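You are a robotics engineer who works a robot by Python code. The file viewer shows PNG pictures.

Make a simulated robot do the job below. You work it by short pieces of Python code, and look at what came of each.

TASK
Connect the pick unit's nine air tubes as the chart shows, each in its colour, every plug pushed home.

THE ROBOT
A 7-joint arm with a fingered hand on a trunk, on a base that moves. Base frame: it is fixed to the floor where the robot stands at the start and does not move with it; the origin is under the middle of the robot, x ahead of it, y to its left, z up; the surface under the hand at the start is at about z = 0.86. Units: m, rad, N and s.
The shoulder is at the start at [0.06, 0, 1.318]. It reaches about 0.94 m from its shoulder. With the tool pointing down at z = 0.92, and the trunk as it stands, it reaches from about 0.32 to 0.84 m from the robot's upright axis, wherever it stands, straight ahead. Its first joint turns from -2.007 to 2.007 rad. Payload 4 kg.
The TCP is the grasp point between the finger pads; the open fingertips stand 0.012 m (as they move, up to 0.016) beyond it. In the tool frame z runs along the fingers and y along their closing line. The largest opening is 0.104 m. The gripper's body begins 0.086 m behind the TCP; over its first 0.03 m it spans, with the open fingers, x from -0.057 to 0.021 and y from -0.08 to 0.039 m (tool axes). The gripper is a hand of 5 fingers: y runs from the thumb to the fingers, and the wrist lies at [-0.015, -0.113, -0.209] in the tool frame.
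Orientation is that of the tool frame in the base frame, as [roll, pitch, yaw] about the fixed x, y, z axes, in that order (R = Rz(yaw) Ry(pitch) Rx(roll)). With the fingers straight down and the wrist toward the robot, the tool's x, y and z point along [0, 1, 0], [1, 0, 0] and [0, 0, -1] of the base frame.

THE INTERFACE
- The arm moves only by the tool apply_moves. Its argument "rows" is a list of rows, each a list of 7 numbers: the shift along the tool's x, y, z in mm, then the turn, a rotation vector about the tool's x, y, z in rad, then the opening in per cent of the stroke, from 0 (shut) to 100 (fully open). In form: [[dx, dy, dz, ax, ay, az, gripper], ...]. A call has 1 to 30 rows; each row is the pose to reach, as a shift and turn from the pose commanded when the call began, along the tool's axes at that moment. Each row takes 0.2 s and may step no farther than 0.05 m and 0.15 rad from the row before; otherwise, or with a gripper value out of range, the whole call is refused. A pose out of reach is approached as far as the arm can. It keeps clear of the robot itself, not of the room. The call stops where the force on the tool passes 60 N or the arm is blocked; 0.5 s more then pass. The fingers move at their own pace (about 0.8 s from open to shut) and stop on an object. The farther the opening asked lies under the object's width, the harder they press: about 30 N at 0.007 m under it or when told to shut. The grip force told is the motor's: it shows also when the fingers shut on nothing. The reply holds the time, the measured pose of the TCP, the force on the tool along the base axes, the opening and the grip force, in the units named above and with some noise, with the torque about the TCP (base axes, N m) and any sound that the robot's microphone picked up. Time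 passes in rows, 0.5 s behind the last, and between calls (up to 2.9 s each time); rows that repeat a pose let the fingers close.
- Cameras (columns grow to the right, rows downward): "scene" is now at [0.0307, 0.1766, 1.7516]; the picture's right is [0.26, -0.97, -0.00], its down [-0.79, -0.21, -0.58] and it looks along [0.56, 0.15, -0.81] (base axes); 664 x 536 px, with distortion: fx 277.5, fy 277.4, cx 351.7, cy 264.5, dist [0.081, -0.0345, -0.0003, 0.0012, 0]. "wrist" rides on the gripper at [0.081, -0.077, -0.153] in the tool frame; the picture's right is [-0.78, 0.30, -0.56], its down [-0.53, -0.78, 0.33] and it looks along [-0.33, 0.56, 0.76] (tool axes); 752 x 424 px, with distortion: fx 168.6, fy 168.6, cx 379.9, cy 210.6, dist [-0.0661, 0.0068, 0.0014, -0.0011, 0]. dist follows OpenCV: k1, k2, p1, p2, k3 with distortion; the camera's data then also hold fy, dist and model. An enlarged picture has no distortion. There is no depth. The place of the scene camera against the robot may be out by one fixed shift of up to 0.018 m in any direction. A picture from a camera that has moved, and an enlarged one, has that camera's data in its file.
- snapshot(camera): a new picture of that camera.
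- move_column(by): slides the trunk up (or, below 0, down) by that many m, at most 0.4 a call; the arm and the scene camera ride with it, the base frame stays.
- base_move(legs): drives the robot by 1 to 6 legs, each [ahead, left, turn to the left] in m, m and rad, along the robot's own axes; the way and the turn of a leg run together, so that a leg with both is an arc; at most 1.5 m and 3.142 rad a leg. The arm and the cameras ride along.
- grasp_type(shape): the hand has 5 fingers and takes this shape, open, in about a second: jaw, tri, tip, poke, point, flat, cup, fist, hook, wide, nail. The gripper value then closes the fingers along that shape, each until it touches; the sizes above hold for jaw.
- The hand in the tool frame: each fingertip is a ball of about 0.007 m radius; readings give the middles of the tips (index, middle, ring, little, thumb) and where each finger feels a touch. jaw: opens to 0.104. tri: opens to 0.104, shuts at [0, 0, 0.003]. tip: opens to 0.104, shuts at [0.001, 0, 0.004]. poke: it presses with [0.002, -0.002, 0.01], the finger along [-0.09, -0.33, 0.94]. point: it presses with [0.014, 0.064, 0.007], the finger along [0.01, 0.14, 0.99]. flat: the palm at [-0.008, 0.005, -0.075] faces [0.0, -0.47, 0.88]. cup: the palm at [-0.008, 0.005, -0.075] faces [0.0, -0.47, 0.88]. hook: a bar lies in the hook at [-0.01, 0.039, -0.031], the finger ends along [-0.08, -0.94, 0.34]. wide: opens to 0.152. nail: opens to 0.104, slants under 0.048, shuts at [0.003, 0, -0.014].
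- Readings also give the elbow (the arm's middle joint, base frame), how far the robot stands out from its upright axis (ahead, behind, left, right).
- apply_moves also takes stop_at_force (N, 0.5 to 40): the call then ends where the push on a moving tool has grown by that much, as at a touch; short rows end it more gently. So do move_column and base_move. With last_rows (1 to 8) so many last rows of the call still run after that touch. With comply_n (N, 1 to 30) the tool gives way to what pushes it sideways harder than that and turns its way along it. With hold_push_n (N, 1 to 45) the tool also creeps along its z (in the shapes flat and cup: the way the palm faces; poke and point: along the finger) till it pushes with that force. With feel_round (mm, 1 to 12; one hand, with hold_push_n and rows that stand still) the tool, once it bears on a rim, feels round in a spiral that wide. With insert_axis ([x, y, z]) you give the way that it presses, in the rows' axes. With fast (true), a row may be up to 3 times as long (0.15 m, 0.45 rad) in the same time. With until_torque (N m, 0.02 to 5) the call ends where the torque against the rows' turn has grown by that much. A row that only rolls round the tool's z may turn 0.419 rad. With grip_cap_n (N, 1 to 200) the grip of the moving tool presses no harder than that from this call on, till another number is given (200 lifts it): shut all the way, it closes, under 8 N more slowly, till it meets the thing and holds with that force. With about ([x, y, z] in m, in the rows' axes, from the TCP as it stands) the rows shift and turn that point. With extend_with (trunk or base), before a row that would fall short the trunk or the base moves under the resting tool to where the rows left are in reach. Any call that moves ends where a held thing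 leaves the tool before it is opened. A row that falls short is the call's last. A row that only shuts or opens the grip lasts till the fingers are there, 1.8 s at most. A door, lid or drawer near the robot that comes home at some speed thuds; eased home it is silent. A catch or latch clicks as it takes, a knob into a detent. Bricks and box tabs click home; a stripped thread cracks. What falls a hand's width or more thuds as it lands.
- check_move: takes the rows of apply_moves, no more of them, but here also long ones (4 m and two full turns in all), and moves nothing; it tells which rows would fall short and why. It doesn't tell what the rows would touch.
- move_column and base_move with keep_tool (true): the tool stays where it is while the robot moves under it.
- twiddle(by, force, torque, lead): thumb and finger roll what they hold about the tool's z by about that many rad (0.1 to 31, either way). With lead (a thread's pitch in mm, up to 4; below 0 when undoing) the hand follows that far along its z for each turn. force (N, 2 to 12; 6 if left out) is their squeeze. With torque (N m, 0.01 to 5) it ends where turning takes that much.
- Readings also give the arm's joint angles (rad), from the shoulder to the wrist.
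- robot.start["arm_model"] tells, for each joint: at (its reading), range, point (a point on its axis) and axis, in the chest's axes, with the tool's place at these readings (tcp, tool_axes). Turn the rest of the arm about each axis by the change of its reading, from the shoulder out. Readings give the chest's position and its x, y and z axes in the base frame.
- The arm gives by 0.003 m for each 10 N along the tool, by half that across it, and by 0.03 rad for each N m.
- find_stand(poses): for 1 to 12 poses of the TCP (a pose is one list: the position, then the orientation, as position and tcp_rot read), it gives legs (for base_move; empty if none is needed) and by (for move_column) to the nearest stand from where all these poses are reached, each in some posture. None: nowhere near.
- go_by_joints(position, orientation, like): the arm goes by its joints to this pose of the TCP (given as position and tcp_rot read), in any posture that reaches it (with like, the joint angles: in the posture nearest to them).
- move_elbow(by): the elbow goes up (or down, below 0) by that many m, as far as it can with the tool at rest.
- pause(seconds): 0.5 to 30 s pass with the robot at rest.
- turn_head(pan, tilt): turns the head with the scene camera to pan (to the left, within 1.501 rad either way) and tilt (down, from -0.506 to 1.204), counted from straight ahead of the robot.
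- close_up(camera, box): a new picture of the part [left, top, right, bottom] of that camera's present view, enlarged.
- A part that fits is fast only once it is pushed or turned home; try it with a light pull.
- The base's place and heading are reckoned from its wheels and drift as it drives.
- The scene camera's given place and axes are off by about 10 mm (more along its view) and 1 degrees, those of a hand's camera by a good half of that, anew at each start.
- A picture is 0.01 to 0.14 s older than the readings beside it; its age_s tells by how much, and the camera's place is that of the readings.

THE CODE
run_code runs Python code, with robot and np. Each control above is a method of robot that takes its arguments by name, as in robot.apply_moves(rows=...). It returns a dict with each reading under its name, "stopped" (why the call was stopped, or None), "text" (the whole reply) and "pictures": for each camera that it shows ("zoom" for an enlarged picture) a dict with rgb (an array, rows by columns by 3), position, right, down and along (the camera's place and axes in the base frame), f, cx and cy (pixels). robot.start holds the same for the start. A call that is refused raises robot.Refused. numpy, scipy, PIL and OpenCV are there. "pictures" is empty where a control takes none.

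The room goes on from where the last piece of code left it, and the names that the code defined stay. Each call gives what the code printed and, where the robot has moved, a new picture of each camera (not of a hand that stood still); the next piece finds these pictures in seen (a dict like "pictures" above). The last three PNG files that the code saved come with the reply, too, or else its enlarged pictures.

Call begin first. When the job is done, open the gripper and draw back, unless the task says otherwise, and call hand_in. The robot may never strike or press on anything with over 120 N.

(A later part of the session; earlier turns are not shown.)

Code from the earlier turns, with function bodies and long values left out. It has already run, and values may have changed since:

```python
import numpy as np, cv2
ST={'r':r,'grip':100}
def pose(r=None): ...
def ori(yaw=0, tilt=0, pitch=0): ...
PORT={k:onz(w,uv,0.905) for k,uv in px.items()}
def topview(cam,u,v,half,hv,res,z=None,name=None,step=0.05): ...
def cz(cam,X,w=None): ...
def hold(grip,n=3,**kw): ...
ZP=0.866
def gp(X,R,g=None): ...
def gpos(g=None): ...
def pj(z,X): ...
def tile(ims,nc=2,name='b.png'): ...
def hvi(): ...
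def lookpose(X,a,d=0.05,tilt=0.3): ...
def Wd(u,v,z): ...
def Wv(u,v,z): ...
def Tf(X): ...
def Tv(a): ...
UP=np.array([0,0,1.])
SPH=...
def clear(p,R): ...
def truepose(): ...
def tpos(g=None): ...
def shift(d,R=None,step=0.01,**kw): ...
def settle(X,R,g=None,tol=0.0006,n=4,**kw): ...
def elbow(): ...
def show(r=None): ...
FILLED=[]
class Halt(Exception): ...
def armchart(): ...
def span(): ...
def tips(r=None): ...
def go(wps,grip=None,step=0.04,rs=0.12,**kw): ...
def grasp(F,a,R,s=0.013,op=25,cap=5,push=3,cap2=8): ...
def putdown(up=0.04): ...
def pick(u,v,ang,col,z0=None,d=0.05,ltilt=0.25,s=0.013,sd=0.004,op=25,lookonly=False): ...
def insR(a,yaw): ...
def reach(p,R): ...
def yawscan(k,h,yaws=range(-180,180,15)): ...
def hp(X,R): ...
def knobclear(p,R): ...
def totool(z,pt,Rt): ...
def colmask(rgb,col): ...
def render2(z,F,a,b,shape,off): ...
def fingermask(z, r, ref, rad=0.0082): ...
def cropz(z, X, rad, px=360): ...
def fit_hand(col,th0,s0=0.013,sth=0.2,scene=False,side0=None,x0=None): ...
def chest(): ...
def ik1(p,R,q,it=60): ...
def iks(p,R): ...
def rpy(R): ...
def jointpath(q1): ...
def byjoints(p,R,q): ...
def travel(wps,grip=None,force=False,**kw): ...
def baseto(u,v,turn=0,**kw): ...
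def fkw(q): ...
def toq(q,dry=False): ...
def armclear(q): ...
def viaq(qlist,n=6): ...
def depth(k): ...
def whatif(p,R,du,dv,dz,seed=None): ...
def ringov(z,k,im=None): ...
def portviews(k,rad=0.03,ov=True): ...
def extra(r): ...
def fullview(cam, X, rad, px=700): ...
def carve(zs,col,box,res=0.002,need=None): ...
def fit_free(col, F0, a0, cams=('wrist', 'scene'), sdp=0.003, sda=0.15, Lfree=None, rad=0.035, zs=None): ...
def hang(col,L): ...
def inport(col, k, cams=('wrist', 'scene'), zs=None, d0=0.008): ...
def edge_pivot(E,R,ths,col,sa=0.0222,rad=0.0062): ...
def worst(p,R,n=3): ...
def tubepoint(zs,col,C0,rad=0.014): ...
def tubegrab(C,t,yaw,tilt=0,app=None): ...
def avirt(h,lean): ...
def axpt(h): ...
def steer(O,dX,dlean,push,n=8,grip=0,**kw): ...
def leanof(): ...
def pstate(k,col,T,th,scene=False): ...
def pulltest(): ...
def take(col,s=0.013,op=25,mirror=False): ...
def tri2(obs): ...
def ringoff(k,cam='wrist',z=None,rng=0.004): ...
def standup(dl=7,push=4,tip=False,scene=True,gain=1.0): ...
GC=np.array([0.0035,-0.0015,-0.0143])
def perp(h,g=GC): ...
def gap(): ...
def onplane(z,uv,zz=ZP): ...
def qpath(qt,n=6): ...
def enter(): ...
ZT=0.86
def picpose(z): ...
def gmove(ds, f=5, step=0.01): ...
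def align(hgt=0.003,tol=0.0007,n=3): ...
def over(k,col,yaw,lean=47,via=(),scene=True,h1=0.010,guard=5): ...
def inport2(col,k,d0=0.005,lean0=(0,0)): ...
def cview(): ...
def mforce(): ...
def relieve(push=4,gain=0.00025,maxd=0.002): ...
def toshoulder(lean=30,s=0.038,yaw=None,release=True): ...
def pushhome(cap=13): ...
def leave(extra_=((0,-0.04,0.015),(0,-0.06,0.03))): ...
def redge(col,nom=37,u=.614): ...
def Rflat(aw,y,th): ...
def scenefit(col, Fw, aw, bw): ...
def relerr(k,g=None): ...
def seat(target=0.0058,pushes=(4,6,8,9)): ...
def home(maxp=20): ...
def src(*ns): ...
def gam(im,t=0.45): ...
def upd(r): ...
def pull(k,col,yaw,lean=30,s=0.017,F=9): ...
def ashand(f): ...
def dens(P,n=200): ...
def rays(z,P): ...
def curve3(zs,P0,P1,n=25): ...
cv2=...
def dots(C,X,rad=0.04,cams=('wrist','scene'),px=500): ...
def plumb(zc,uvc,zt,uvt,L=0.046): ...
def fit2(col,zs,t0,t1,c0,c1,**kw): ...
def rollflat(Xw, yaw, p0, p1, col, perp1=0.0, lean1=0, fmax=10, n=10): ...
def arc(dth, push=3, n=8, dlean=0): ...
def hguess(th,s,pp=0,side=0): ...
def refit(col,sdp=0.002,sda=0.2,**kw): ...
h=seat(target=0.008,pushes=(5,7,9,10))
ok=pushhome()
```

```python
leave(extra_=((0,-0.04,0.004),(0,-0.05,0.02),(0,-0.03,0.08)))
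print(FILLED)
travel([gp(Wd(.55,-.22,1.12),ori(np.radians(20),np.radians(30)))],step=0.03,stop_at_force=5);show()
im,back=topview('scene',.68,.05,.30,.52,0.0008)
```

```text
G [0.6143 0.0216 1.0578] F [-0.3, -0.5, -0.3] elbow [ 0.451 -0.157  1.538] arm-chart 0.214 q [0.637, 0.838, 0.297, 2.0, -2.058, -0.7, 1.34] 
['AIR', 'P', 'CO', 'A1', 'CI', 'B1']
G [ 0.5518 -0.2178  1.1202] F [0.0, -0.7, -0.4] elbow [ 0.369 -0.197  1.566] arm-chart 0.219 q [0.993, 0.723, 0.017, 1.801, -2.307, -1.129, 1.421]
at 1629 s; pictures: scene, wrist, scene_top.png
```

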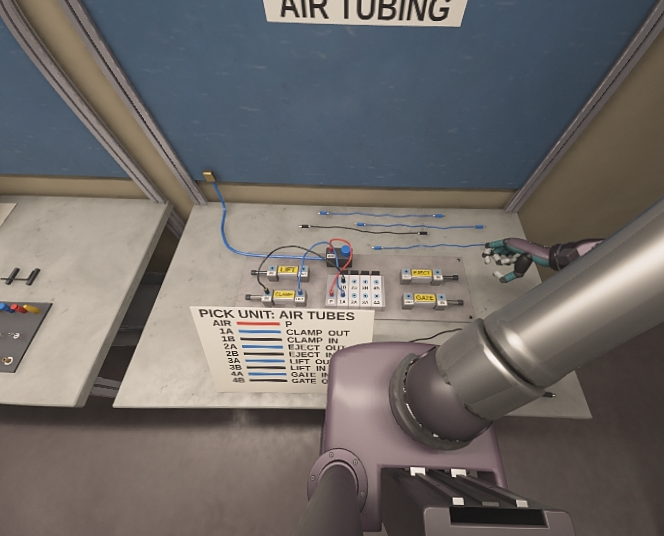

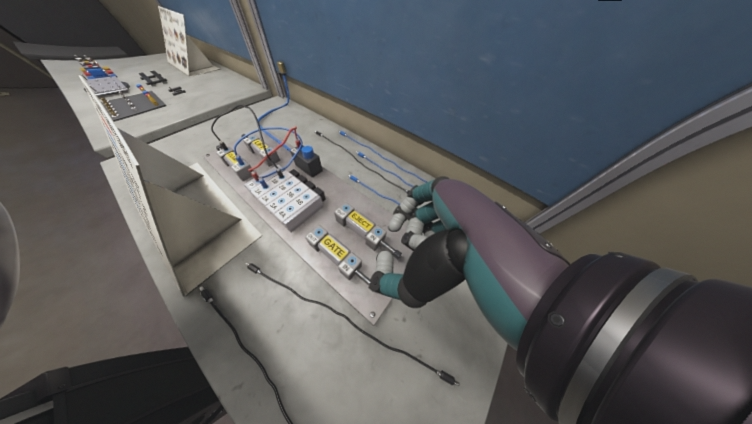

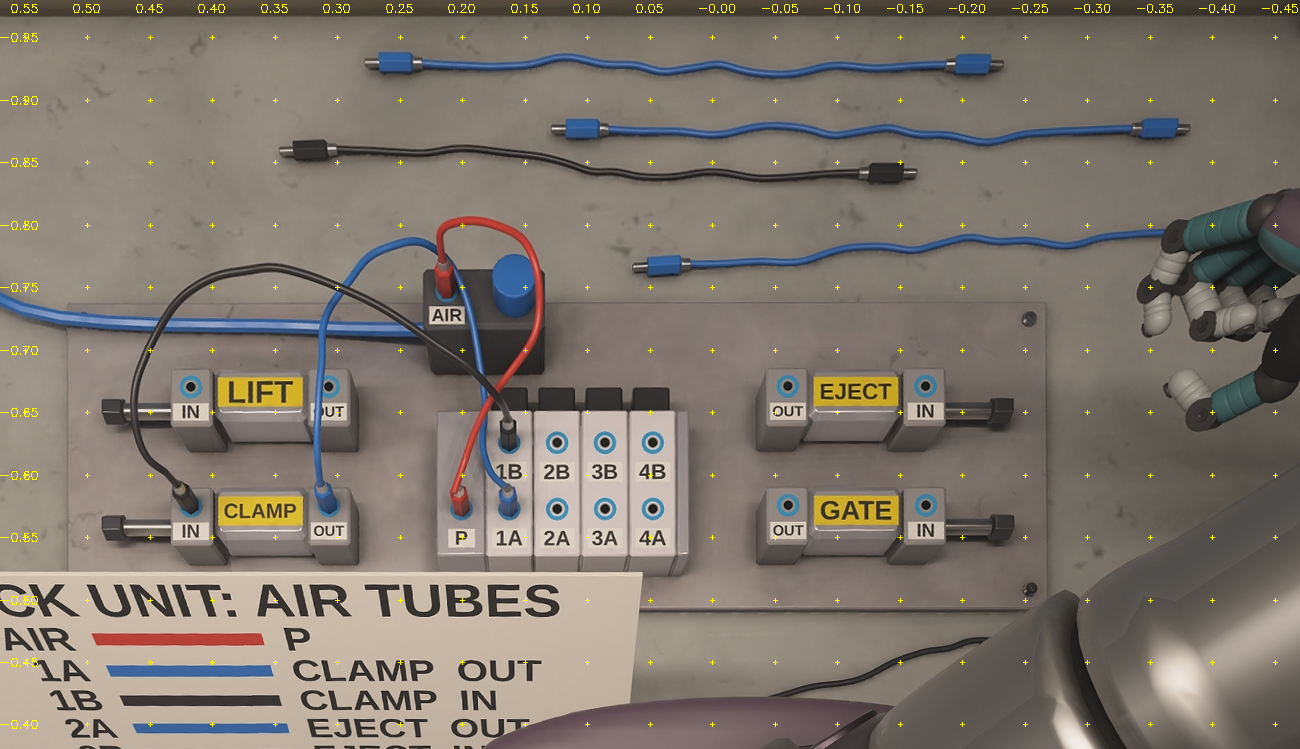

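```python
a=Wv(0,-1,0);lp=lookpose(Wd(.797,-.42,ZP),a,0.05,0.25)
travel([(lp[0]+[0,0,0.10],lp[1])],grip=45,stop_at_force=5)
pick(.797,-.42,-90,'blue',lookonly=True,sd=0.006);show();F,a,b=ST['lk'];print(Tf(F),Tv(a),Tv(b))
def Rpick(a,th=55,pitch=15):
    y=np.cross(UP,a);y/=np.linalg.norm(y);y=np.cos(np.radians(pitch))*y-np.sin(np.radians(pitch))*UP
    return Rflat(a,y,np.radians(th))
for th in (50,55,65):
    for p in (10,15,20):
        R=Rpick(a,th,p);print(th,p,Tv(R[:,1]).round(2),Tv(R[:,2]).round(2),clear(*gp(F-0.014*a+[0,0,0.002],R,GC)))
```

```text
fit mid [ 0.7972 -0.4204  0.866 ] ang -88.1 el 0.0 score 0.96 470
G [ 0.7763 -0.4094  0.9098] F [-0.1, 0.0, -0.2] elbow [ 0.48  -0.263  1.304] arm-chart 0.209 q [0.831, 1.566, -0.049, 0.648, -2.187, -0.857, 1.775] 
[ 0.7977 -0.4334  0.866 ] [ 0.0324 -0.9995  0.    ] [0.9995 0.0324 0.    ]
50 10 [ 0.98  0.03 -0.17] [-0.11 -0.65 -0.75] {'chart': 0.421, 'wall': 0.111, 'table': -0.005, 'unit': 0.039, 'plugs': 0.403}
50 15 [ 0.97  0.03 -0.26] [-0.18 -0.65 -0.74] {'chart': 0.429, 'wall': 0.111, 'table': -0.008, 'unit': 0.045, 'plugs': 0.404}
50 20 [ 0.94  0.03 -0.34] [-0.24 -0.65 -0.72] {'chart': 0.438, 'wall': 0.109, 'table': -0.011, 'unit': 0.05, 'plugs': 0.406}
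55 10 [ 0.98  0.03 -0.17] [-0.12 -0.58 -0.81] {'chart': 0.433, 'wall': 0.111, 'table': -0.005, 'unit': 0.053, 'plugs': 0.409}
55 15 [ 0.97  0.03 -0.26] [-0.19 -0.58 -0.79] {'chart': 0.441, 'wall': 0.11, 'table': -0.008, 'unit': 0.058, 'plugs': 0.411}
55 20 [ 0.94  0.03 -0.34] [-0.26 -0.58 -0.77] {'chart': 0.447, 'wall': 0.108, 'table': -0.011, 'unit': 0.063, 'plugs': 0.414}
65 10 [ 0.98  0.03 -0.17] [-0.14 -0.43 -0.89] {'chart': 0.447, 'wall': 0.11, 'table': -0.005, 'unit': 0.079, 'plugs': 0.426}
65 15 [ 0.97  0.03 -0.26] [-0.22 -0.43 -0.88] {'chart': 0.452, 'wall': 0.11, 'table': -0.008, 'unit': 0.084, 'plugs': 0.429}
65 20 [ 0.94  0.03 -0.34] [-0.3  -0.43 -0.85] {'chart': 0.457, 'wall': 0.108, 'table': -0.011, 'unit': 0.089, 'plugs': 0.432}
at 1645 s; pictures: scene, wrist, b.png
```

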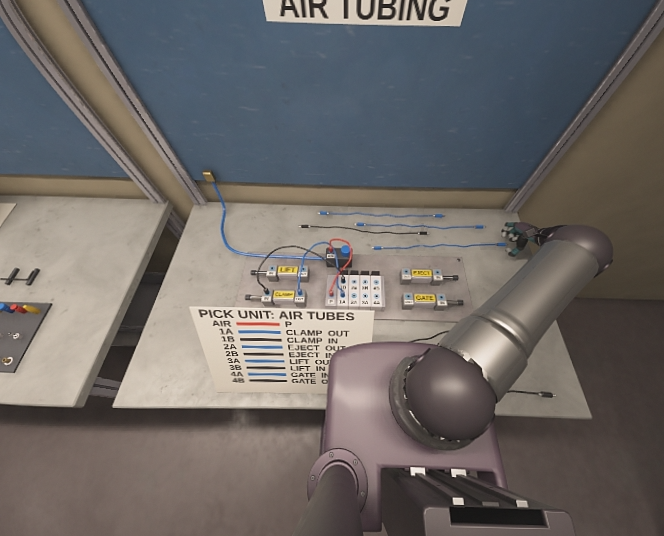

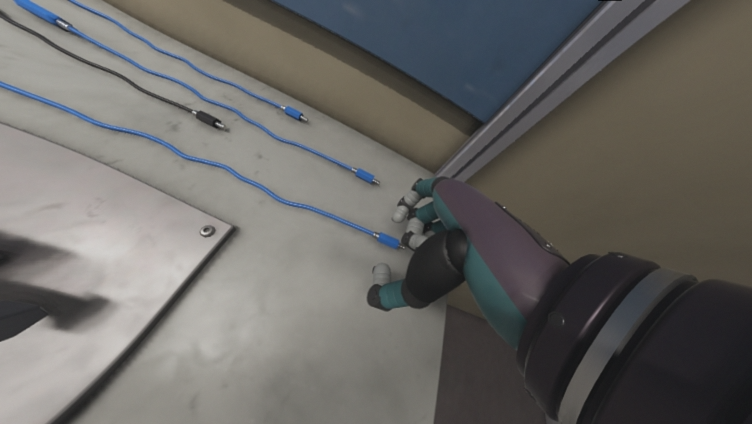

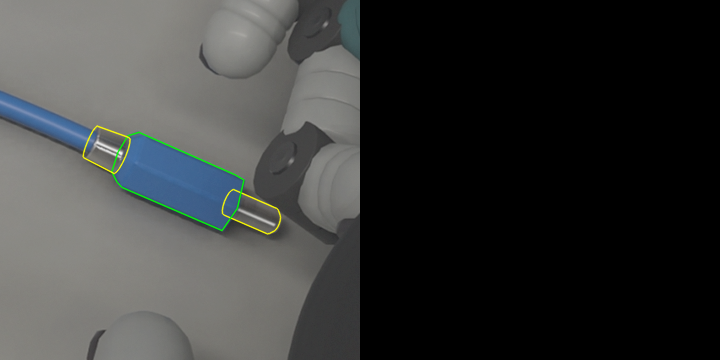

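```python
print(np.round(SPH*1000,1))
for th,p in ((90,0),(55,0),(55,8),(55,15),(55,-8),(55,-15),(68,0)):
    R=Rpick(a,th,p);P=gp(F-0.014*a,R,GC);z=(SPH[:,:3]@R.T+P[0])[:,2]-SPH[:,3]-ZT;o=np.argsort(z)[:4];print(th,p,[(int(i),round(z[i]*1000,1)) for i in o])
```

```text
[[   3.    18.   -13.7    7.5]
 [   2.   -18.   -15.     8. ]
 [   4.    35.   -16.     7.5]
 [   6.    50.   -38.     8.5]
 [   8.    40.   -62.     9. ]
 [  10.    30.   -86.    11. ]
 [   2.   -43.   -20.     9. ]
 [   2.   -50.   -56.    12. ]
 [   0.   -42.   -80.    18. ]
 [ -11.    30.   -32.     8. ]
 [ -11.    14.   -35.     8. ]
 [ -11.    -2.   -38.     8. ]
 [ -29.    28.   -38.     8. ]
 [ -28.    13.   -41.     8. ]
 [ -27.    -2.   -44.     8. ]
 [ -46.    25.   -48.     8. ]
 [ -40.    -2.   -52.     8. ]
 [ -47.    22.   -88.    12. ]
 [ -20.    25.   -88.    13. ]
 [   0.   -10.  -105.    24. ]
 [ -34.   -10.  -105.    24. ]
 [ -17.   -45.  -125.    36. ]
 [ -15.   -71.  -153.    45. ]
 [ -15.  -113.  -209.    55. ]
 [  85.   -84.  -162.    33. ]]
90 0 [(0, np.float64(-2.1)), (1, np.float64(-1.3)), (2, np.float64(0.2)), (6, np.float64(2.7))]
55 0 [(0, np.float64(-1.7)), (1, np.float64(-0.6)), (2, np.float64(-0.4)), (6, np.float64(2.5))]
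55 8 [(2, np.float64(-5.5)), (0, np.float64(-4.4)), (1, np.float64(1.7)), (3, np.float64(8.1))]
55 15 [(2, np.float64(-9.9)), (0, np.float64(-6.7)), (3, np.float64(1.5)), (1, np.float64(3.7))]
55 -8 [(6, np.float64(-3.3)), (1, np.float64(-2.9)), (0, np.float64(1.0)), (2, np.float64(4.7))]
55 -15 [(6, np.float64(-8.4)), (1, np.float64(-4.9)), (0, np.float64(3.3)), (2, np.float64(9.0))]
68 0 [(0, np.float64(-1.9)), (1, np.float64(-0.8)), (2, np.float64(-0.1)), (6, np.float64(2.8))]
at 1645 s; pictures: none, as the robot has not moved
```

```python
C=Wd(.68,-.46,ZT);z=fullview('scene',C,0.22);zw=fullview('wrist',Wd(.72,-.46,ZT),0.10)
ims=[]
for z_ in (z,zw):
    im=gam(z_['rgb'],0.5).copy()
    for u in np.arange(.45,.95,.05):
        for v in (-.46,-.48,-.50,-.52):
            uv=pj(z_,Wd(u,v,ZT)[None])[0];cv2.circle(im,(int(uv[0]),int(uv[1])),2,(255,255,0) if v!=-.50 else (255,0,0),-1)
    ims.append(im)
tile(ims,2)
```

```text
at 1645 s; pictures: b.png
```

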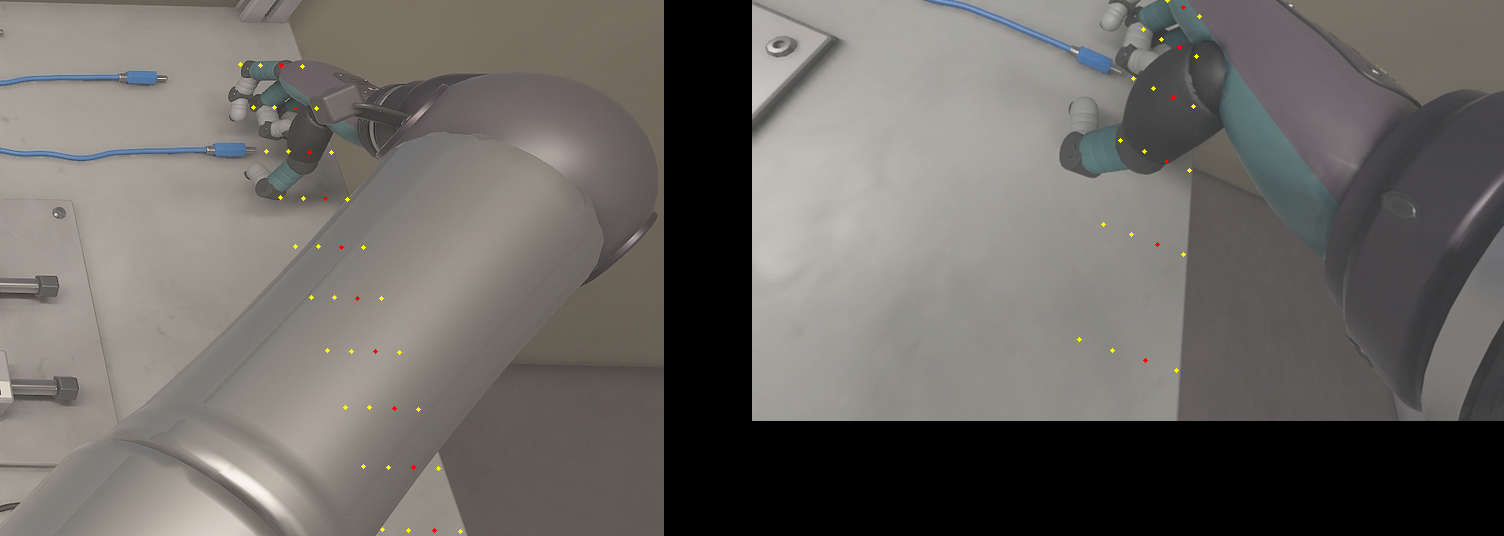

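```python
VE=-.522
ims=take('blue');h=ST['h'];print(np.round(perp(h),4))
gmove([(0,0,0.012)],f=4)
O=axpt(h);R=ori(np.radians(-8),np.radians(0))
travel([gp(Wd(.72,-.48,.885),R,O),gp(Wd(.675,VE-.019,.872),R,O)],step=0.015,stop_at_force=4);show();print(reach(*pose()))
h=fit_hand('blue',h['th'],s0=h['s']);ST['h']=h;tile(ims+[h['im'],hvi()],4)
```

```text
w 0.0094 gf 4.7 F [0.1, -0.9, 2.8] i [4.1, 10.4, -14.2] t [3.2, -12.7, -15.7] touch [4.1, 6.6, -12.1] [2.8, -7.8, -13.4] 
G-C [-1.6 -2.2  0.8]
w 0.0067 gf 5.3 F [-0.1, -0.2, 0.6] i [4.1, 10.0, -12.8] t [2.6, -13.2, -15.0] touch [4.3, 5.4, -11.0] [3.1, -8.0, -12.2] 
w 0.0064 gf 8.1 F [0.8, -0.4, 0.7] i [2.4, 8.8, -12.7] t [2.6, -13.2, -15.0] touch [1.8, 4.3, -9.6] [2.3, -7.6, -10.7] 
hand fit: s 10.4 theta 97.4 side -1.0 roll 29.4 off [-0.4 -0.5  3.1] tip [-20.1  -3.1 -13.6] score 599 spread 0.5mm 
[ 0.0037  0.0114 -0.0012]
G [ 0.6779 -0.5412  0.875 ] F [-0.2, 0.0, 0.3] elbow [ 0.429 -0.3    1.281] arm-chart 0.220 q [1.004, 1.653, -0.112, 0.569, -2.149, -0.7, 1.593] 
0.6714868569048389
hand fit: s 10.4 theta 98.0 side -2.0 roll 29.3 off [-0.4 -0.5  3. ] tip [-20.   -3.5 -14. ] score 520 spread 0.2mm
at 1666 s; pictures: scene, wrist, b.png
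```

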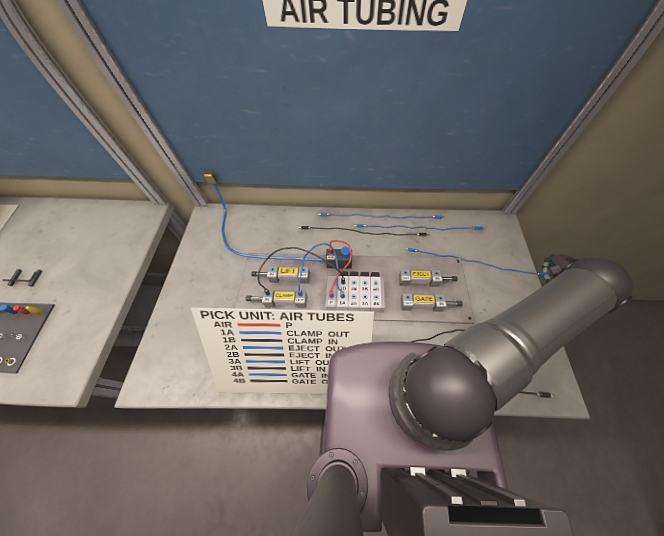

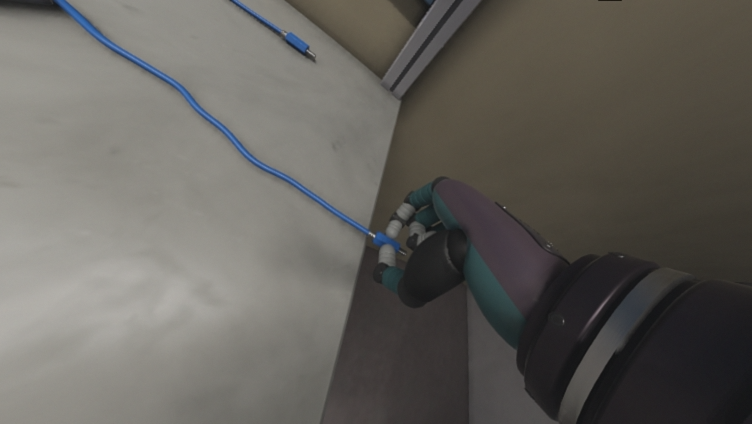

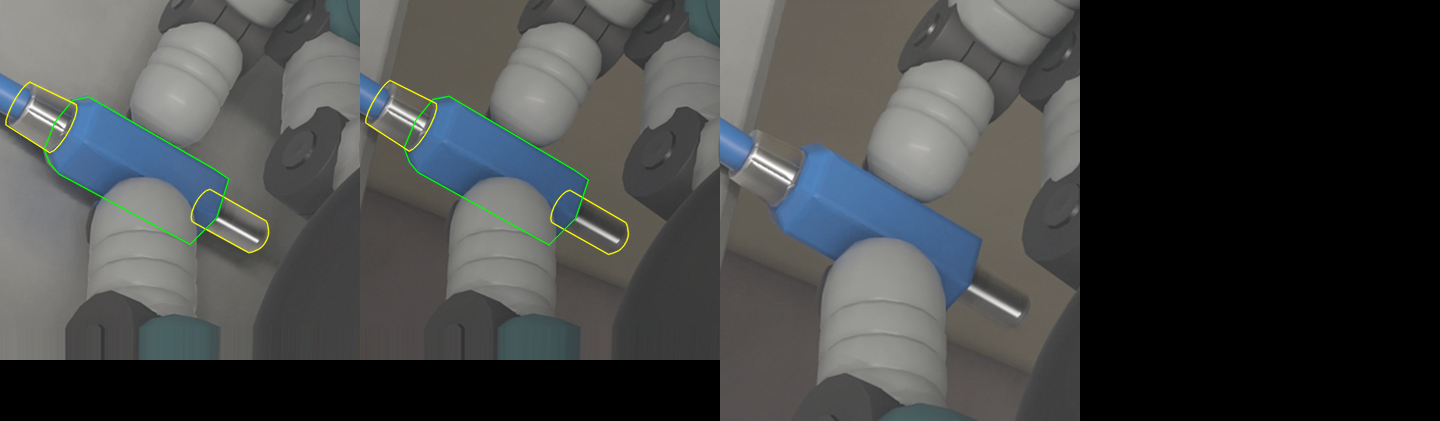

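```python
O=axpt(h)
go([gp(Wd(.675,VE-.012,.895),ori(np.radians(-8),np.radians(30)),O)],step=0.01,stop_at_force=4);im=hvi();C=tpos(O);z=cropz(cz('scene',C),C,0.05)
tile([im,gam(z['rgb'])]);show()
```

```text
G [ 0.6768 -0.5397  0.8863] F [0.2, 0.1, 0.1] elbow [ 0.402 -0.298  1.202] arm-chart 0.212 q [1.07, 1.885, -0.195, 0.068, -2.201, -1.065, 1.944]
at 1667 s; pictures: scene, wrist, b.png
```

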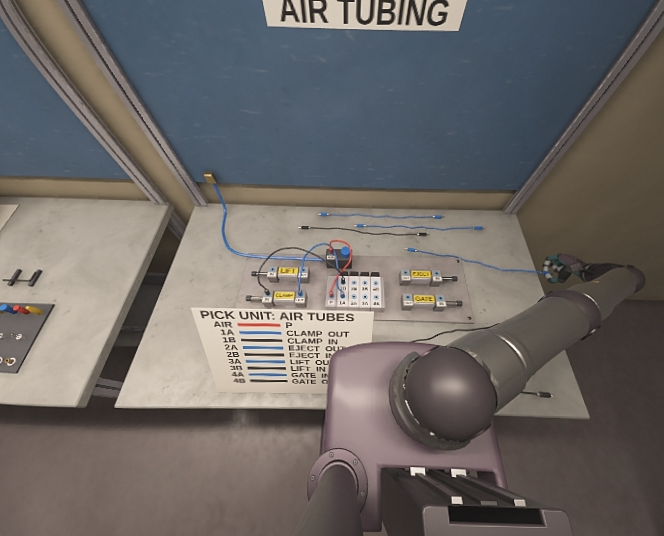

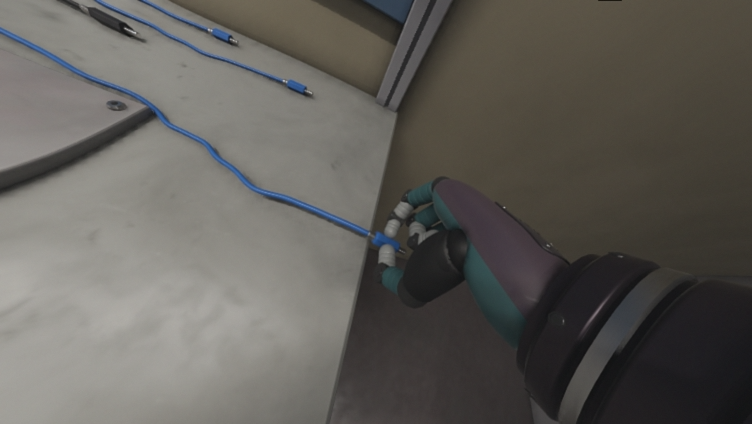

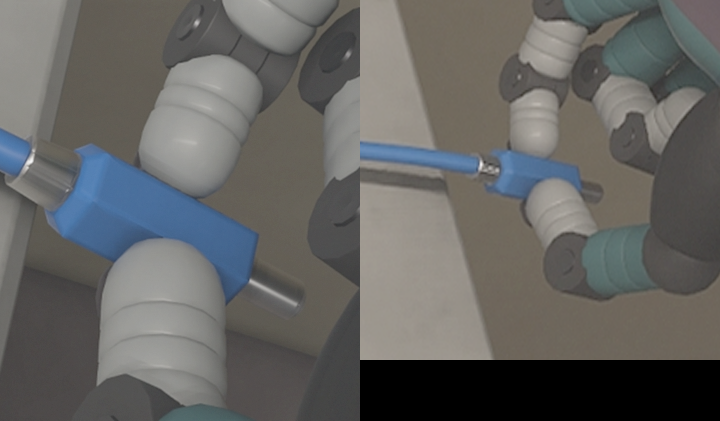

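```python
def overhang(col,u,yaw,se=0.029):
    h=ST['h'];O=axpt(h);a=h['a'];R=ori(np.radians(yaw),h['th']-np.pi/2)
    s=(h['F']-O)@a;X=Wd(u,VE-(se-s)*np.cos(np.radians(yaw)),.8642)
    settle(X+[0,0,0.005],R,g=O,stop_at_force=3,n=2)
    r=shift(np.array([0,0,-0.005]),step=0.001,stop_at_force=1.5);print((r['stopped'] or '')[:20],(Tv(tpos(O)-X)*1000).round(1))
    pt,Rt=truepose();Fw,aw=pt+Rt@h['F'],Rt@h['a']
    hold(22,4);im=hvi();shift(np.array([0,0,0.022]),step=0.008)
    f=fit_free(col,Fw,aw,sdp=0.002,sda=0.1);print('F',Tf(f['Fw']),'a',Tv(f['aw']).round(3),'b',Tv(f['bw']).round(2));tile([im]+f['ims'],4);return f
go([gp(Wd(.665,VE-.019,.878),ori(np.radians(-12),np.radians(5)),O)],step=0.01,stop_at_force=4);show()
h=fit_hand('blue',h['th'],s0=h['s']);ST['h']=h
FP=overhang('blue',.665,-12);show()
```

```text
G [ 0.6678 -0.5401  0.8818] F [0.3, -0.6, 0.5] elbow [ 0.424 -0.304  1.287] arm-chart 0.221 q [1.023, 1.635, -0.124, 0.595, -2.112, -0.745, 1.656] 
hand fit: s 11.3 theta 95.4 side 1.7 roll 29.1 off [-0.3 -0.3  3.2] tip [-19.8  -1.9 -12.6] score 548 spread 0.3mm 
stopped in row 6: th [ 1.7 -0.5  1.9]
free fit: tip [ 0.6602 -0.5635  0.8569] axis [-0.27 -0.95 -0.14] Lfree 30.8 score 749 spread 1.1
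F [ 0.6634 -0.5521  0.8586] a [-0.269 -0.953 -0.142] b [ 0.42 -0.25  0.87]
G [ 0.6682 -0.5411  0.891 ] F [-0.4, -0.3, -0.7] elbow [ 0.426 -0.303  1.295] arm-chart 0.222 q [1.018, 1.614, -0.141, 0.611, -2.1, -0.756, 1.662]
at 1674 s; pictures: scene, wrist, b.png
```

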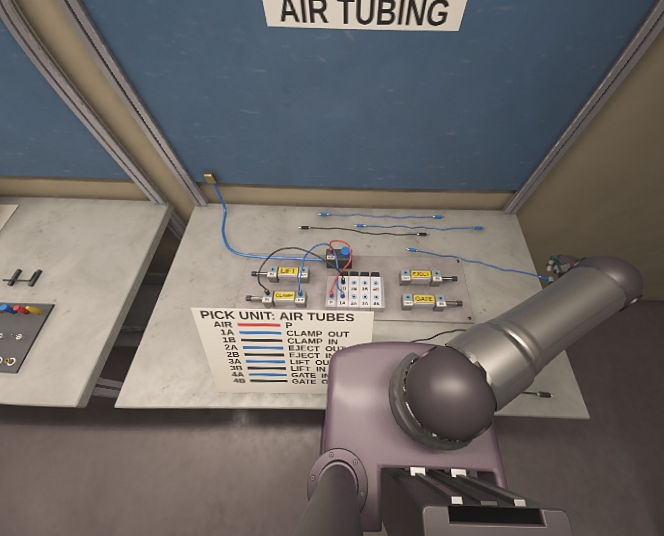

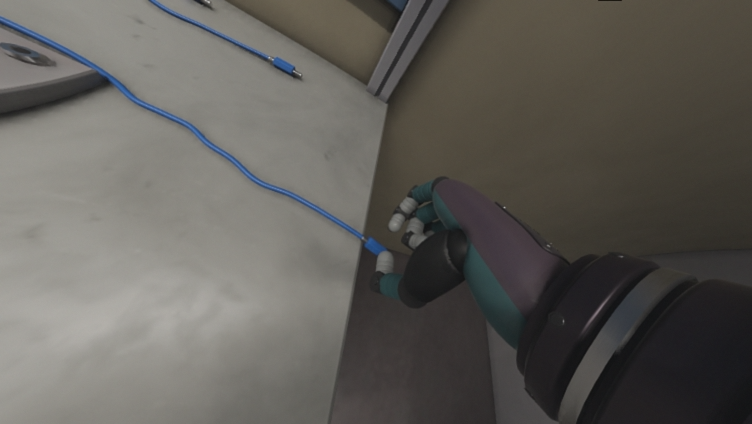

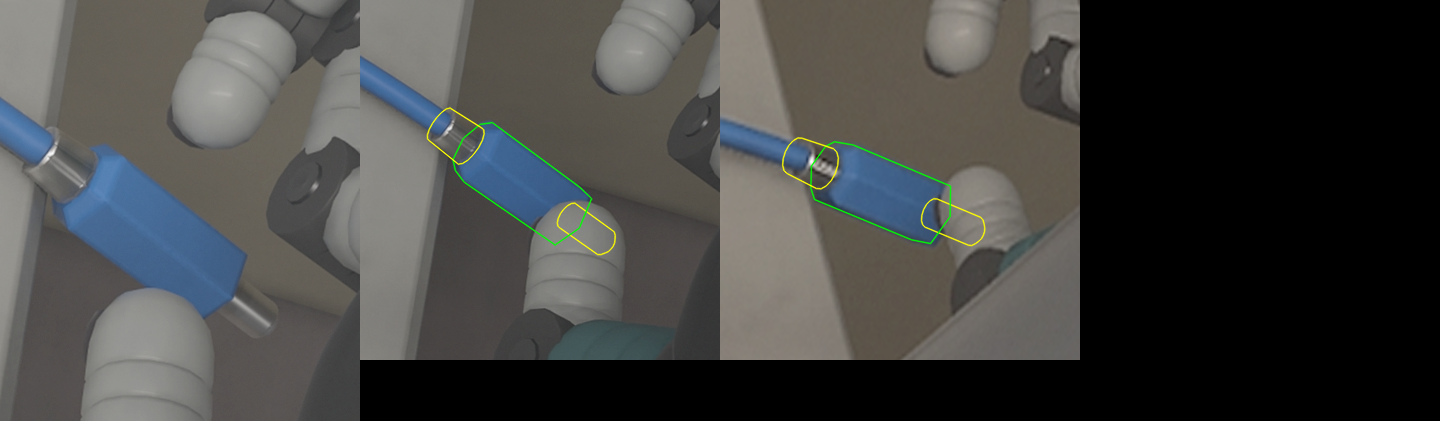

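```python
def flatR(f,th=48,pitch=20,maxdev=6):
    a,b=f['aw'],f['bw'];c=np.cross(a,b);y0=np.cross(UP,a);y0/=np.linalg.norm(y0);up=np.cross(a,y0)
    yd=np.cos(np.radians(pitch))*y0-np.sin(np.radians(pitch))*up
    ns=[np.cos(t)*b+np.sin(t)*c for t in np.radians(np.arange(30,390,60))];y=max(ns,key=lambda n:n@yd)
    p=np.degrees(np.arctan2(-y@up,y@y0));p2=p+np.clip(pitch-p,-maxdev,maxdev);print('flat pitch %.0f, used %.0f'%(p,p2))
    return Rflat(a,np.cos(np.radians(p2))*y0-np.sin(np.radians(p2))*up,np.radians(th))
def flatgrab(f,col,R,s=0.016,op=18,cams=('wrist','scene'),back=0.022):
    X=f['Fw']-s*f['aw'];n=R@np.array([0,0,1.]);n=n-f['aw']*(n@f['aw']);n/=np.linalg.norm(n);print(clear(*gp(X,R,GC)),'reach %.3f'%reach(*gp(X,R,GC)))
    travel([gp(X-back*n,R,GC)],grip=op,step=0.012,stop_at_force=4)
    settle(X-0.004*n,R,g=GC,stop_at_force=3,n=2)
    f=fit_free(col,f['Fw'],f['aw'],sdp=0.0015,sda=0.06,cams=cams);ims=f['ims'];X=f['Fw']-s*f['aw']
    settle(X,R,g=GC,stop_at_force=3,n=3,tol=0.0005);print('G-X',(Tv(tpos(GC)-X)*1000).round(1));show()
    hold(0,4,grip_cap_n=8);hold(0,2);tips();hold(0,3,grip_cap_n=12);tips()
    if not span(): tile(ims+[hvi()],4);raise Halt('no hold')
    pt,Rt=truepose();a=Rt.T@f['aw'];h=fit_hand(col,float(np.arctan2(-a[0],a[2])),s0=s,sth=0.1,scene='scene' in cams);ST['h']=h;print(np.round(perp(h),4));tile(ims+(h['ims'] if 'scene' in cams else [h['im']]),4);return h
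R=flatR(FP);print(Tv(R[:,2]).round(2))
travel([gp(FP['Fw']-0.016*FP['aw']+[0,0,0.04],pose()[1],GC),gp(FP['Fw']-0.016*FP['aw']+[0,0,0.04],R,GC)],step=0.012,stop_at_force=4);show()
h=flatgrab(FP,'blue',R)
```

```text
flat pitch 28, used 22
[-0.42 -0.47 -0.78]
G [ 0.6698 -0.5386  0.9018] F [0.2, -0.9, -0.7] elbow [ 0.54  -0.187  1.323] arm-chart 0.196 q [0.557, 1.525, -0.604, 0.906, -2.354, -0.337, 1.927] 
{'chart': 0.49, 'wall': 0.232, 'table': -0.019, 'unit': 0.117, 'plugs': 0.506} reach 0.645
free fit: tip [ 0.661  -0.5655  0.8558] axis [-0.26 -0.96 -0.14] Lfree 12.5 score 459 spread 0.5
G-X [-0.2 -0.8 -0.2]
G [ 0.6705 -0.5407  0.8611] F [-0.2, -0.2, 0.6] elbow [ 0.537 -0.191  1.282] arm-chart 0.187 q [0.569, 1.641, -0.641, 0.799, -2.325, -0.333, 1.957] 
w 0.0063 gf 7.7 F [-0.4, 0.6, 0.6] i [4.5, 9.4, -12.8] t [3.2, -14.1, -15.5] touch [2.6, 3.7, -11.5] [2.0, -7.9, -13.5] 
w 0.006 gf 11.7 F [0.3, 0.2, 0.2] i [2.5, 9.2, -12.6] t [1.8, -13.1, -15.3] touch [0.2, 4.3, -9.7] [1.2, -7.0, -11.3] 
hand fit: s 14.6 theta 48.6 side -0.5 roll 0.4 off [1.2 0.2 1.4] tip [-16.6  -1.9   5. ] score 417 spread 0.3mm [-0.1 -0.5]
[ 0.0012  0.0159 -0.0002]
at 1686 s; pictures: scene, wrist, b.png
```

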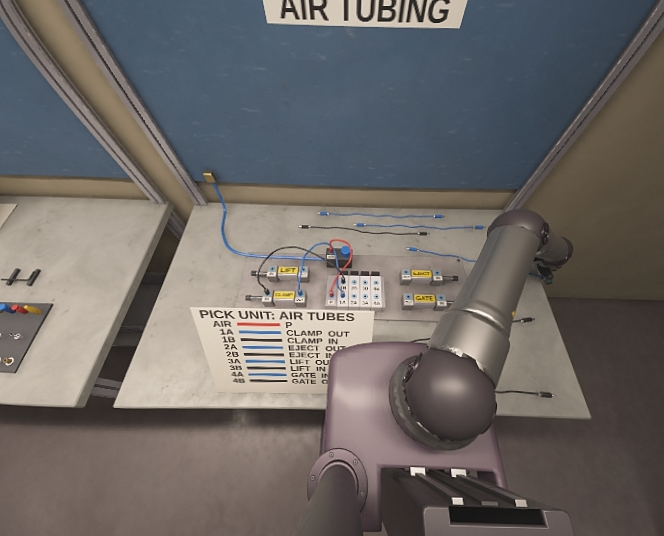

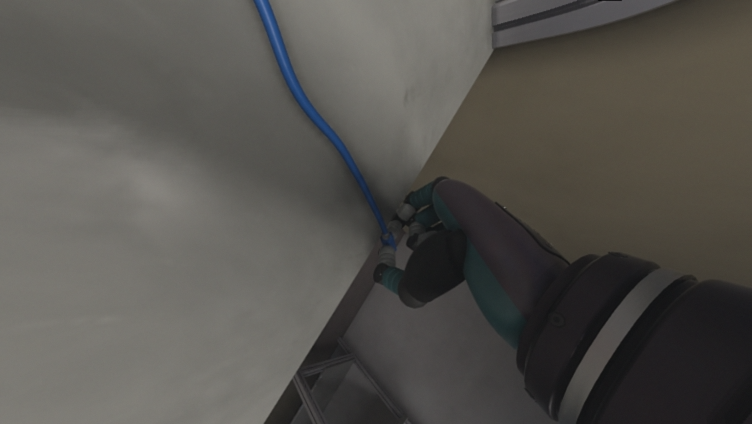

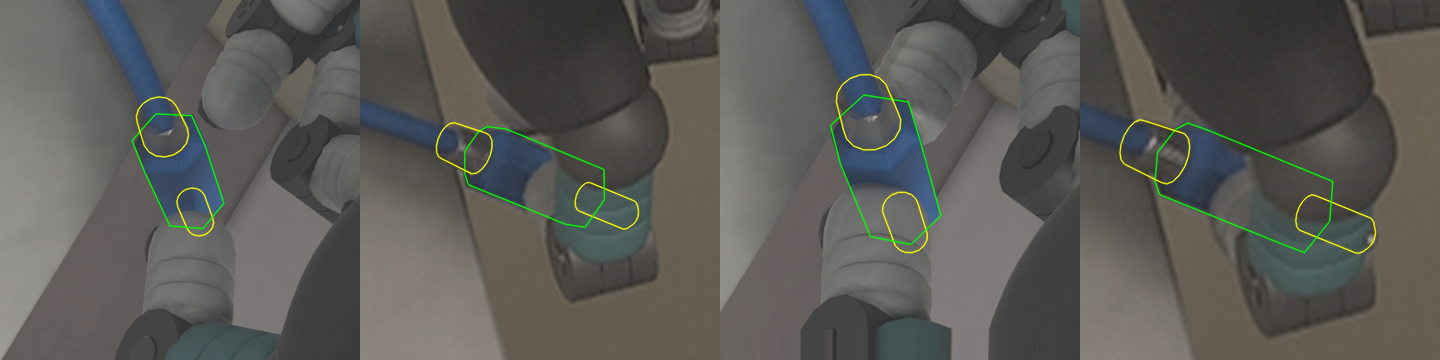

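```python
gmove([(0,0,0.03)],f=4)
R=ori(np.radians(0),np.radians(-20),np.radians(10))
travel([gp(Wd(.70,-.44,1.05),R),gp(Wd(.75,-.28,1.26),R),gp(Wd(.78,-.16,1.36),R),gp(Wd(.79,-.04,1.36),ori(np.radians(20),np.radians(-10),0))],step=0.035);tips();upd(robot.pause(seconds=1.5));show()
C=Wd(.78,.04,1.12)
zs=[fullview(c,C,0.28) for c in ('wrist','scene')];tile([gam(z['rgb'],0.5) for z in zs],2)
```

```text
w 0.006 gf 11.8 F [0.2, 0.5, -0.6] i [4.0, 9.6, -13.2] t [2.3, -13.5, -14.8] touch [1.0, 4.1, -10.2] [0.5, -7.8, -11.0] 
G [ 0.7889 -0.0413  1.3611] F [-1.0, -0.4, -0.1] elbow [0.365 0.084 1.622] arm-chart 0.221 q [-0.606, 0.442, -1.025, 1.536, -2.299, -0.848, 2.07]
at 1698 s; pictures: scene, wrist, b.png
```

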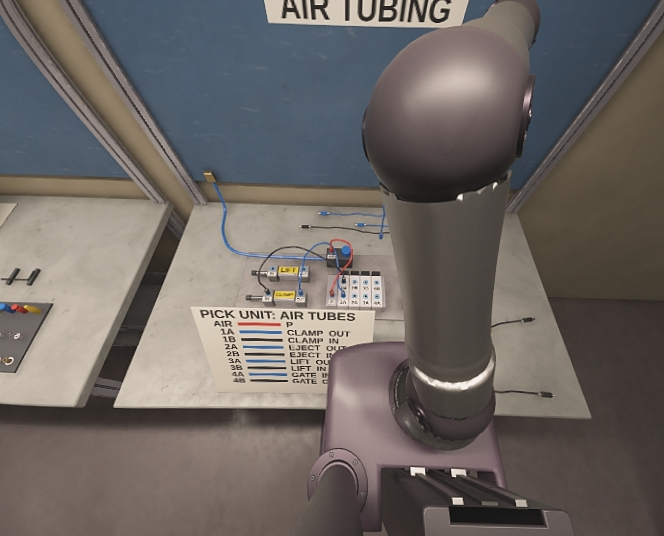

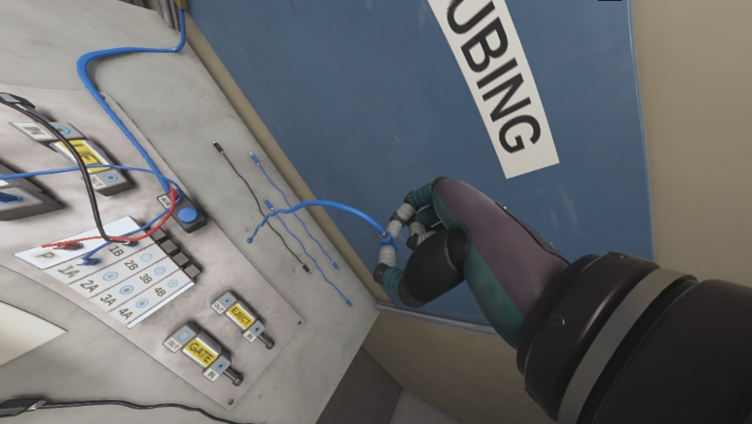

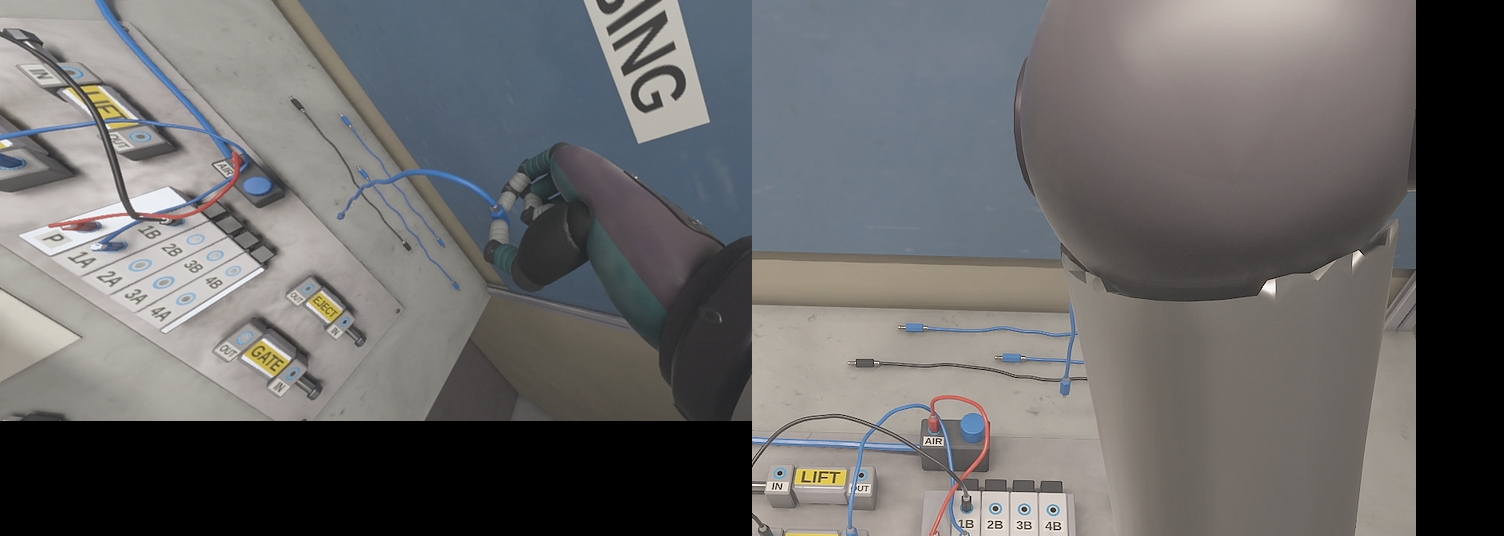

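```python
Pd=tri2([(zs[0],(341,215)),(zs[1],(313,386))]);G=gpos();d=Pd-G;print(Tf(Pd),Tv(d))
h=ST['h'];R0=pose()[1]
tipd=d-[0,0,0.024]
G1=Wd(.812,.085,.866)-tipd;print(Tf(G1))
Rins=insR(avirt(h,np.radians(46)),np.radians(38))
Rm=ori(np.radians(30),np.radians(15))
travel([gp(G1+[0,0,0.03],R0),gp(G1-[0,0,0.004],R0),gp(G1+Wv(-.04,0,-.03),R0),gp(Wd(.69,.05,1.20),Rm),gp(Wd(.61,.08,1.08),Rins)],step=0.02,stop_at_force=4);tips();show()
C=Wd(.70,.08,.98)
zs=[fullview(c,C,0.2) for c in ('wrist','scene')];tile([gam(z['rgb'],0.5) for z in zs],2)
```

```text
[0.7571 0.0388 0.9646] [-0.0319  0.0801 -0.3964]
[0.8439 0.0049 1.2864]
w 0.006 gf 11.9 F [0.2, 0.7, -0.9] i [4.0, 9.6, -13.2] t [3.0, -12.5, -14.4] touch [1.7, 3.0, -9.5] [0.4, -8.1, -11.2] 
G [0.6069 0.0803 1.0788] F [0.2, 0.7, -0.9] elbow [0.523 0.016 1.516] arm-chart 0.205 q [-0.066, 0.932, -0.421, 1.936, -1.684, -1.346, 1.34]
at 1721 s; pictures: scene, wrist, b.png
```

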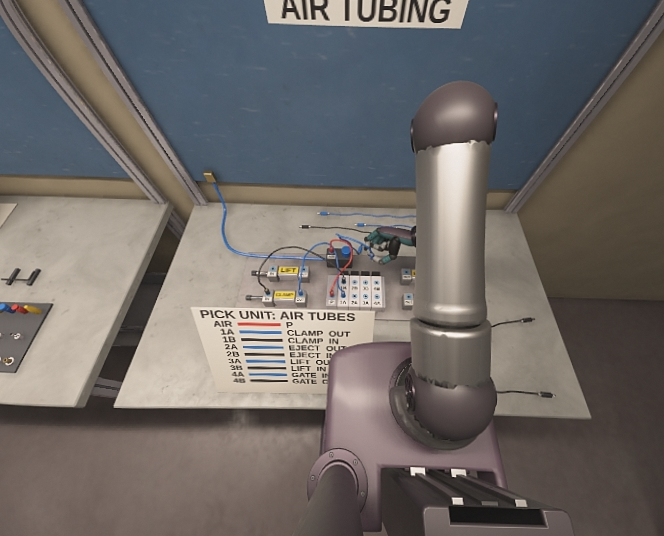

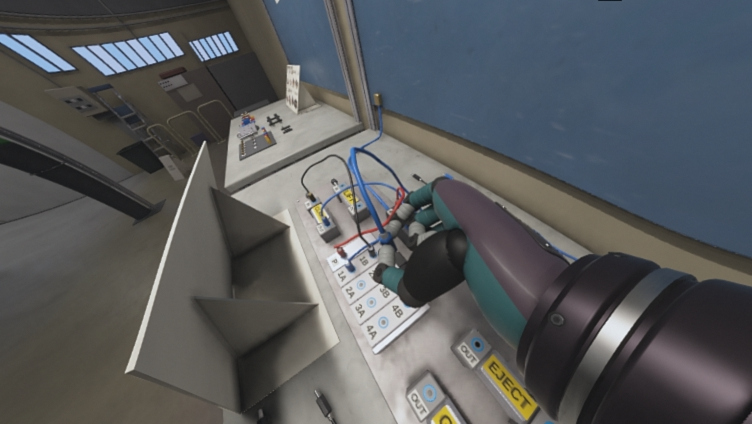

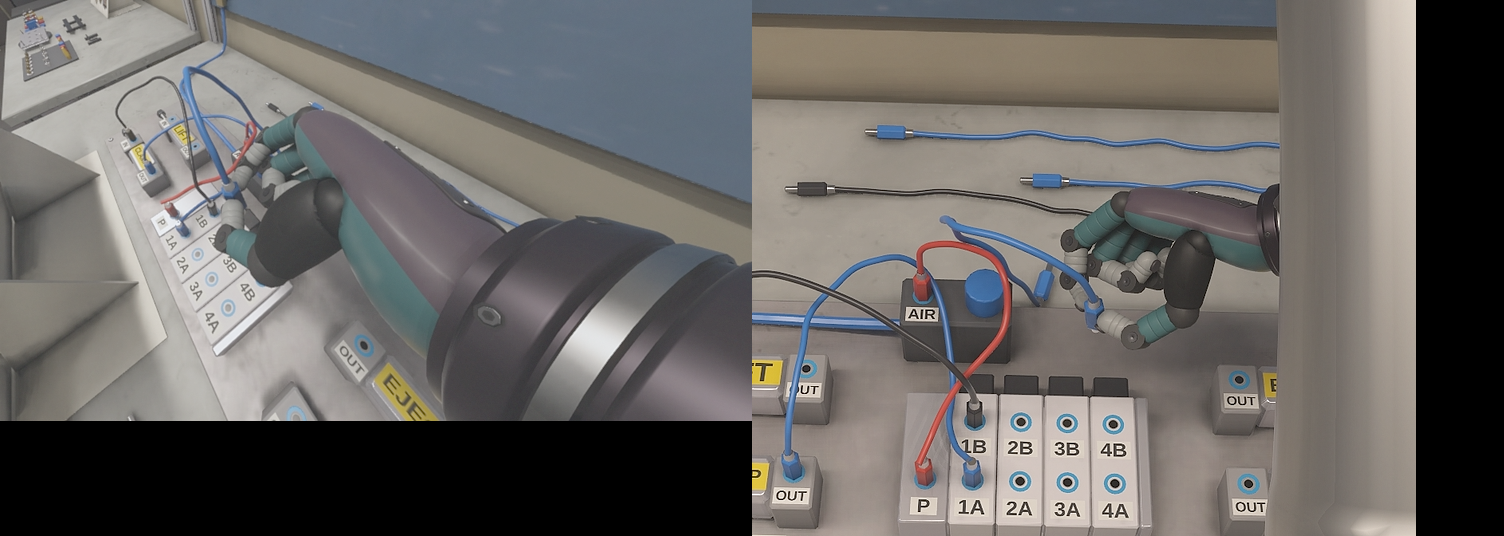

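```python
h=fit_hand('blue',h['th'],s0=h['s'],scene=True);ST['h']=h;print(np.round(perp(h),4))
def scan(k,yaws,leans=(46,)):
    h=ST['h']
    for yaw in yaws:
        for lean in leans:
            R=insR(avirt(h,min(h['th'],np.radians(lean))),np.radians(yaw));c=clear(*hp(PORT[k]+[0,0,-0.007],R));c2=clear(*gp(PORT[k]+[0,0,0.035],ori(np.radians(yaw),np.radians(32)),GC))
            print(yaw,lean,'ins',c['unit'],c['plugs'],c['chart'],'| shoulder',c2['unit'],c2['plugs'],c2['chart'])
scan('A2',(10,20,30,40,50,60));tile(h['ims'])
```

```text
hand fit: s 14.9 theta 54.3 side -0.4 roll 4.6 off [ 0.8 -0.7  1.1] tip [-17.5  -2.3   3. ] score 617 spread 0.2mm [-0.1  2.1]
[ 0.0018  0.0152 -0.0007]
10 46 ins 0.0 0.017 0.014 | shoulder 0.027 0.019 0.004
20 46 ins 0.0 0.013 0.027 | shoulder 0.027 0.015 0.009
30 46 ins 0.0 0.008 0.042 | shoulder 0.027 0.012 0.016
40 46 ins 0.0 0.0 0.059 | shoulder 0.027 0.012 0.026
50 46 ins 0.0 -0.004 0.075 | shoulder 0.027 0.01 0.038
60 46 ins 0.0 0.0 0.091 | shoulder 0.027 0.006 0.052
at 1721 s; pictures: b.png
```

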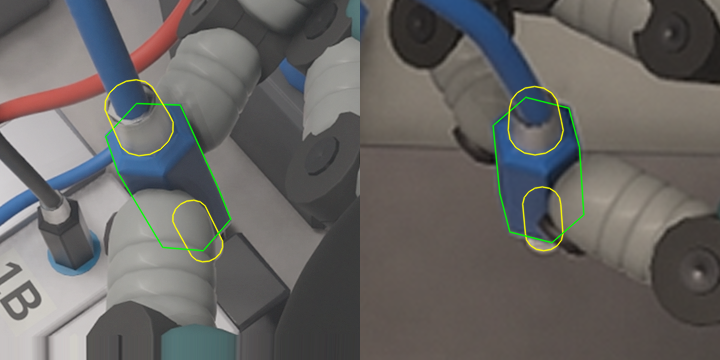

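```python
over('A2','blue',30,lean=47,via=[(Wd(.565,.07,.97),None),(Wd(.552,.09,.932),None)],h1=0.009,guard=3.5)
e=enter();h=pstate('A2','blue',ST['T'],ST['h']['th'],scene=True);tile(h['ims']+portviews('A2'),4)
```

```text
hand fit: s 15.2 theta 54.7 side -1.0 roll 2.9 off [ 0.9 -0.7  1.2] tip [-17.8  -2.6   3.2] score 572 spread 0.2mm [-1. -0.]
ring A2 wrist off mm 0.9 -0.2 score 39.2
hand fit: s 16.1 theta 54.6 side -1.4 roll 5.2 off [ 1.1 -0.2  1.6] tip [-18.3  -2.3   4. ] score 577 spread 0.2mm [0.7 0.7]
ring A2 wrist off mm 0.4 -2.8 score 35.7
ring A2 scene off mm 0.5 -0.5 score 17.1
  scene [-0.2  0.9  4.3] 164  wrist [-0.9  2.   5.1]
tip-ring [-1.1  1.2  5.9]
G [0.5514 0.1278 0.949 ] F [-0.1, 0.7, 0.5] elbow [0.578 0.006 1.405] arm-chart 0.100 q [-0.024, 1.285, -0.222, 2.002, -1.299, -1.257, 0.955] 
{'chart': 0.041, 'wall': 0.344, 'table': 0.068, 'unit': 0.013, 'plugs': 0.012}
ring A2 wrist off mm 0.4 -2.8 score 35.7
ring A2 scene off mm 0.6 -0.4 score 16.3
tip-ring [-0.9  1.9  5. ]
ring A2 wrist off mm -0.4 -1.0 score 29.7
ring A2 scene off mm 0.2 -0.6 score 22.1
  scene [1.3 0.  2.8] 164  wrist [0.7 1.  2.8]
tip-ring [0.5 0.5 3.9]

ring A2 wrist off mm 0.6 -0.7 score 28.6
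ring A2 scene off mm 1.4 -0.1 score 14.3
tip-ring [ 0.4  1.4 -4. ] by arm -1.7 [-0.9 -0.9  1.3]
hand fit: s 15.0 theta 55.5 side -2.4 roll 3.4 off [ 1.1 -0.8  1.6] tip [-17.6  -3.3   3. ] score 579 spread 0.6mm [-0.5  0.2]
 lean 47.0 plug axis [ 0.056 -0.137 -0.989] incl 8.5 tip-T [-0.3  0.7 -2.8] O-T [-1.9  4.4 23.9] F [-0.9 -0.9  1.3] unit 0.004
at 1735 s; pictures: scene, wrist, b.png
```

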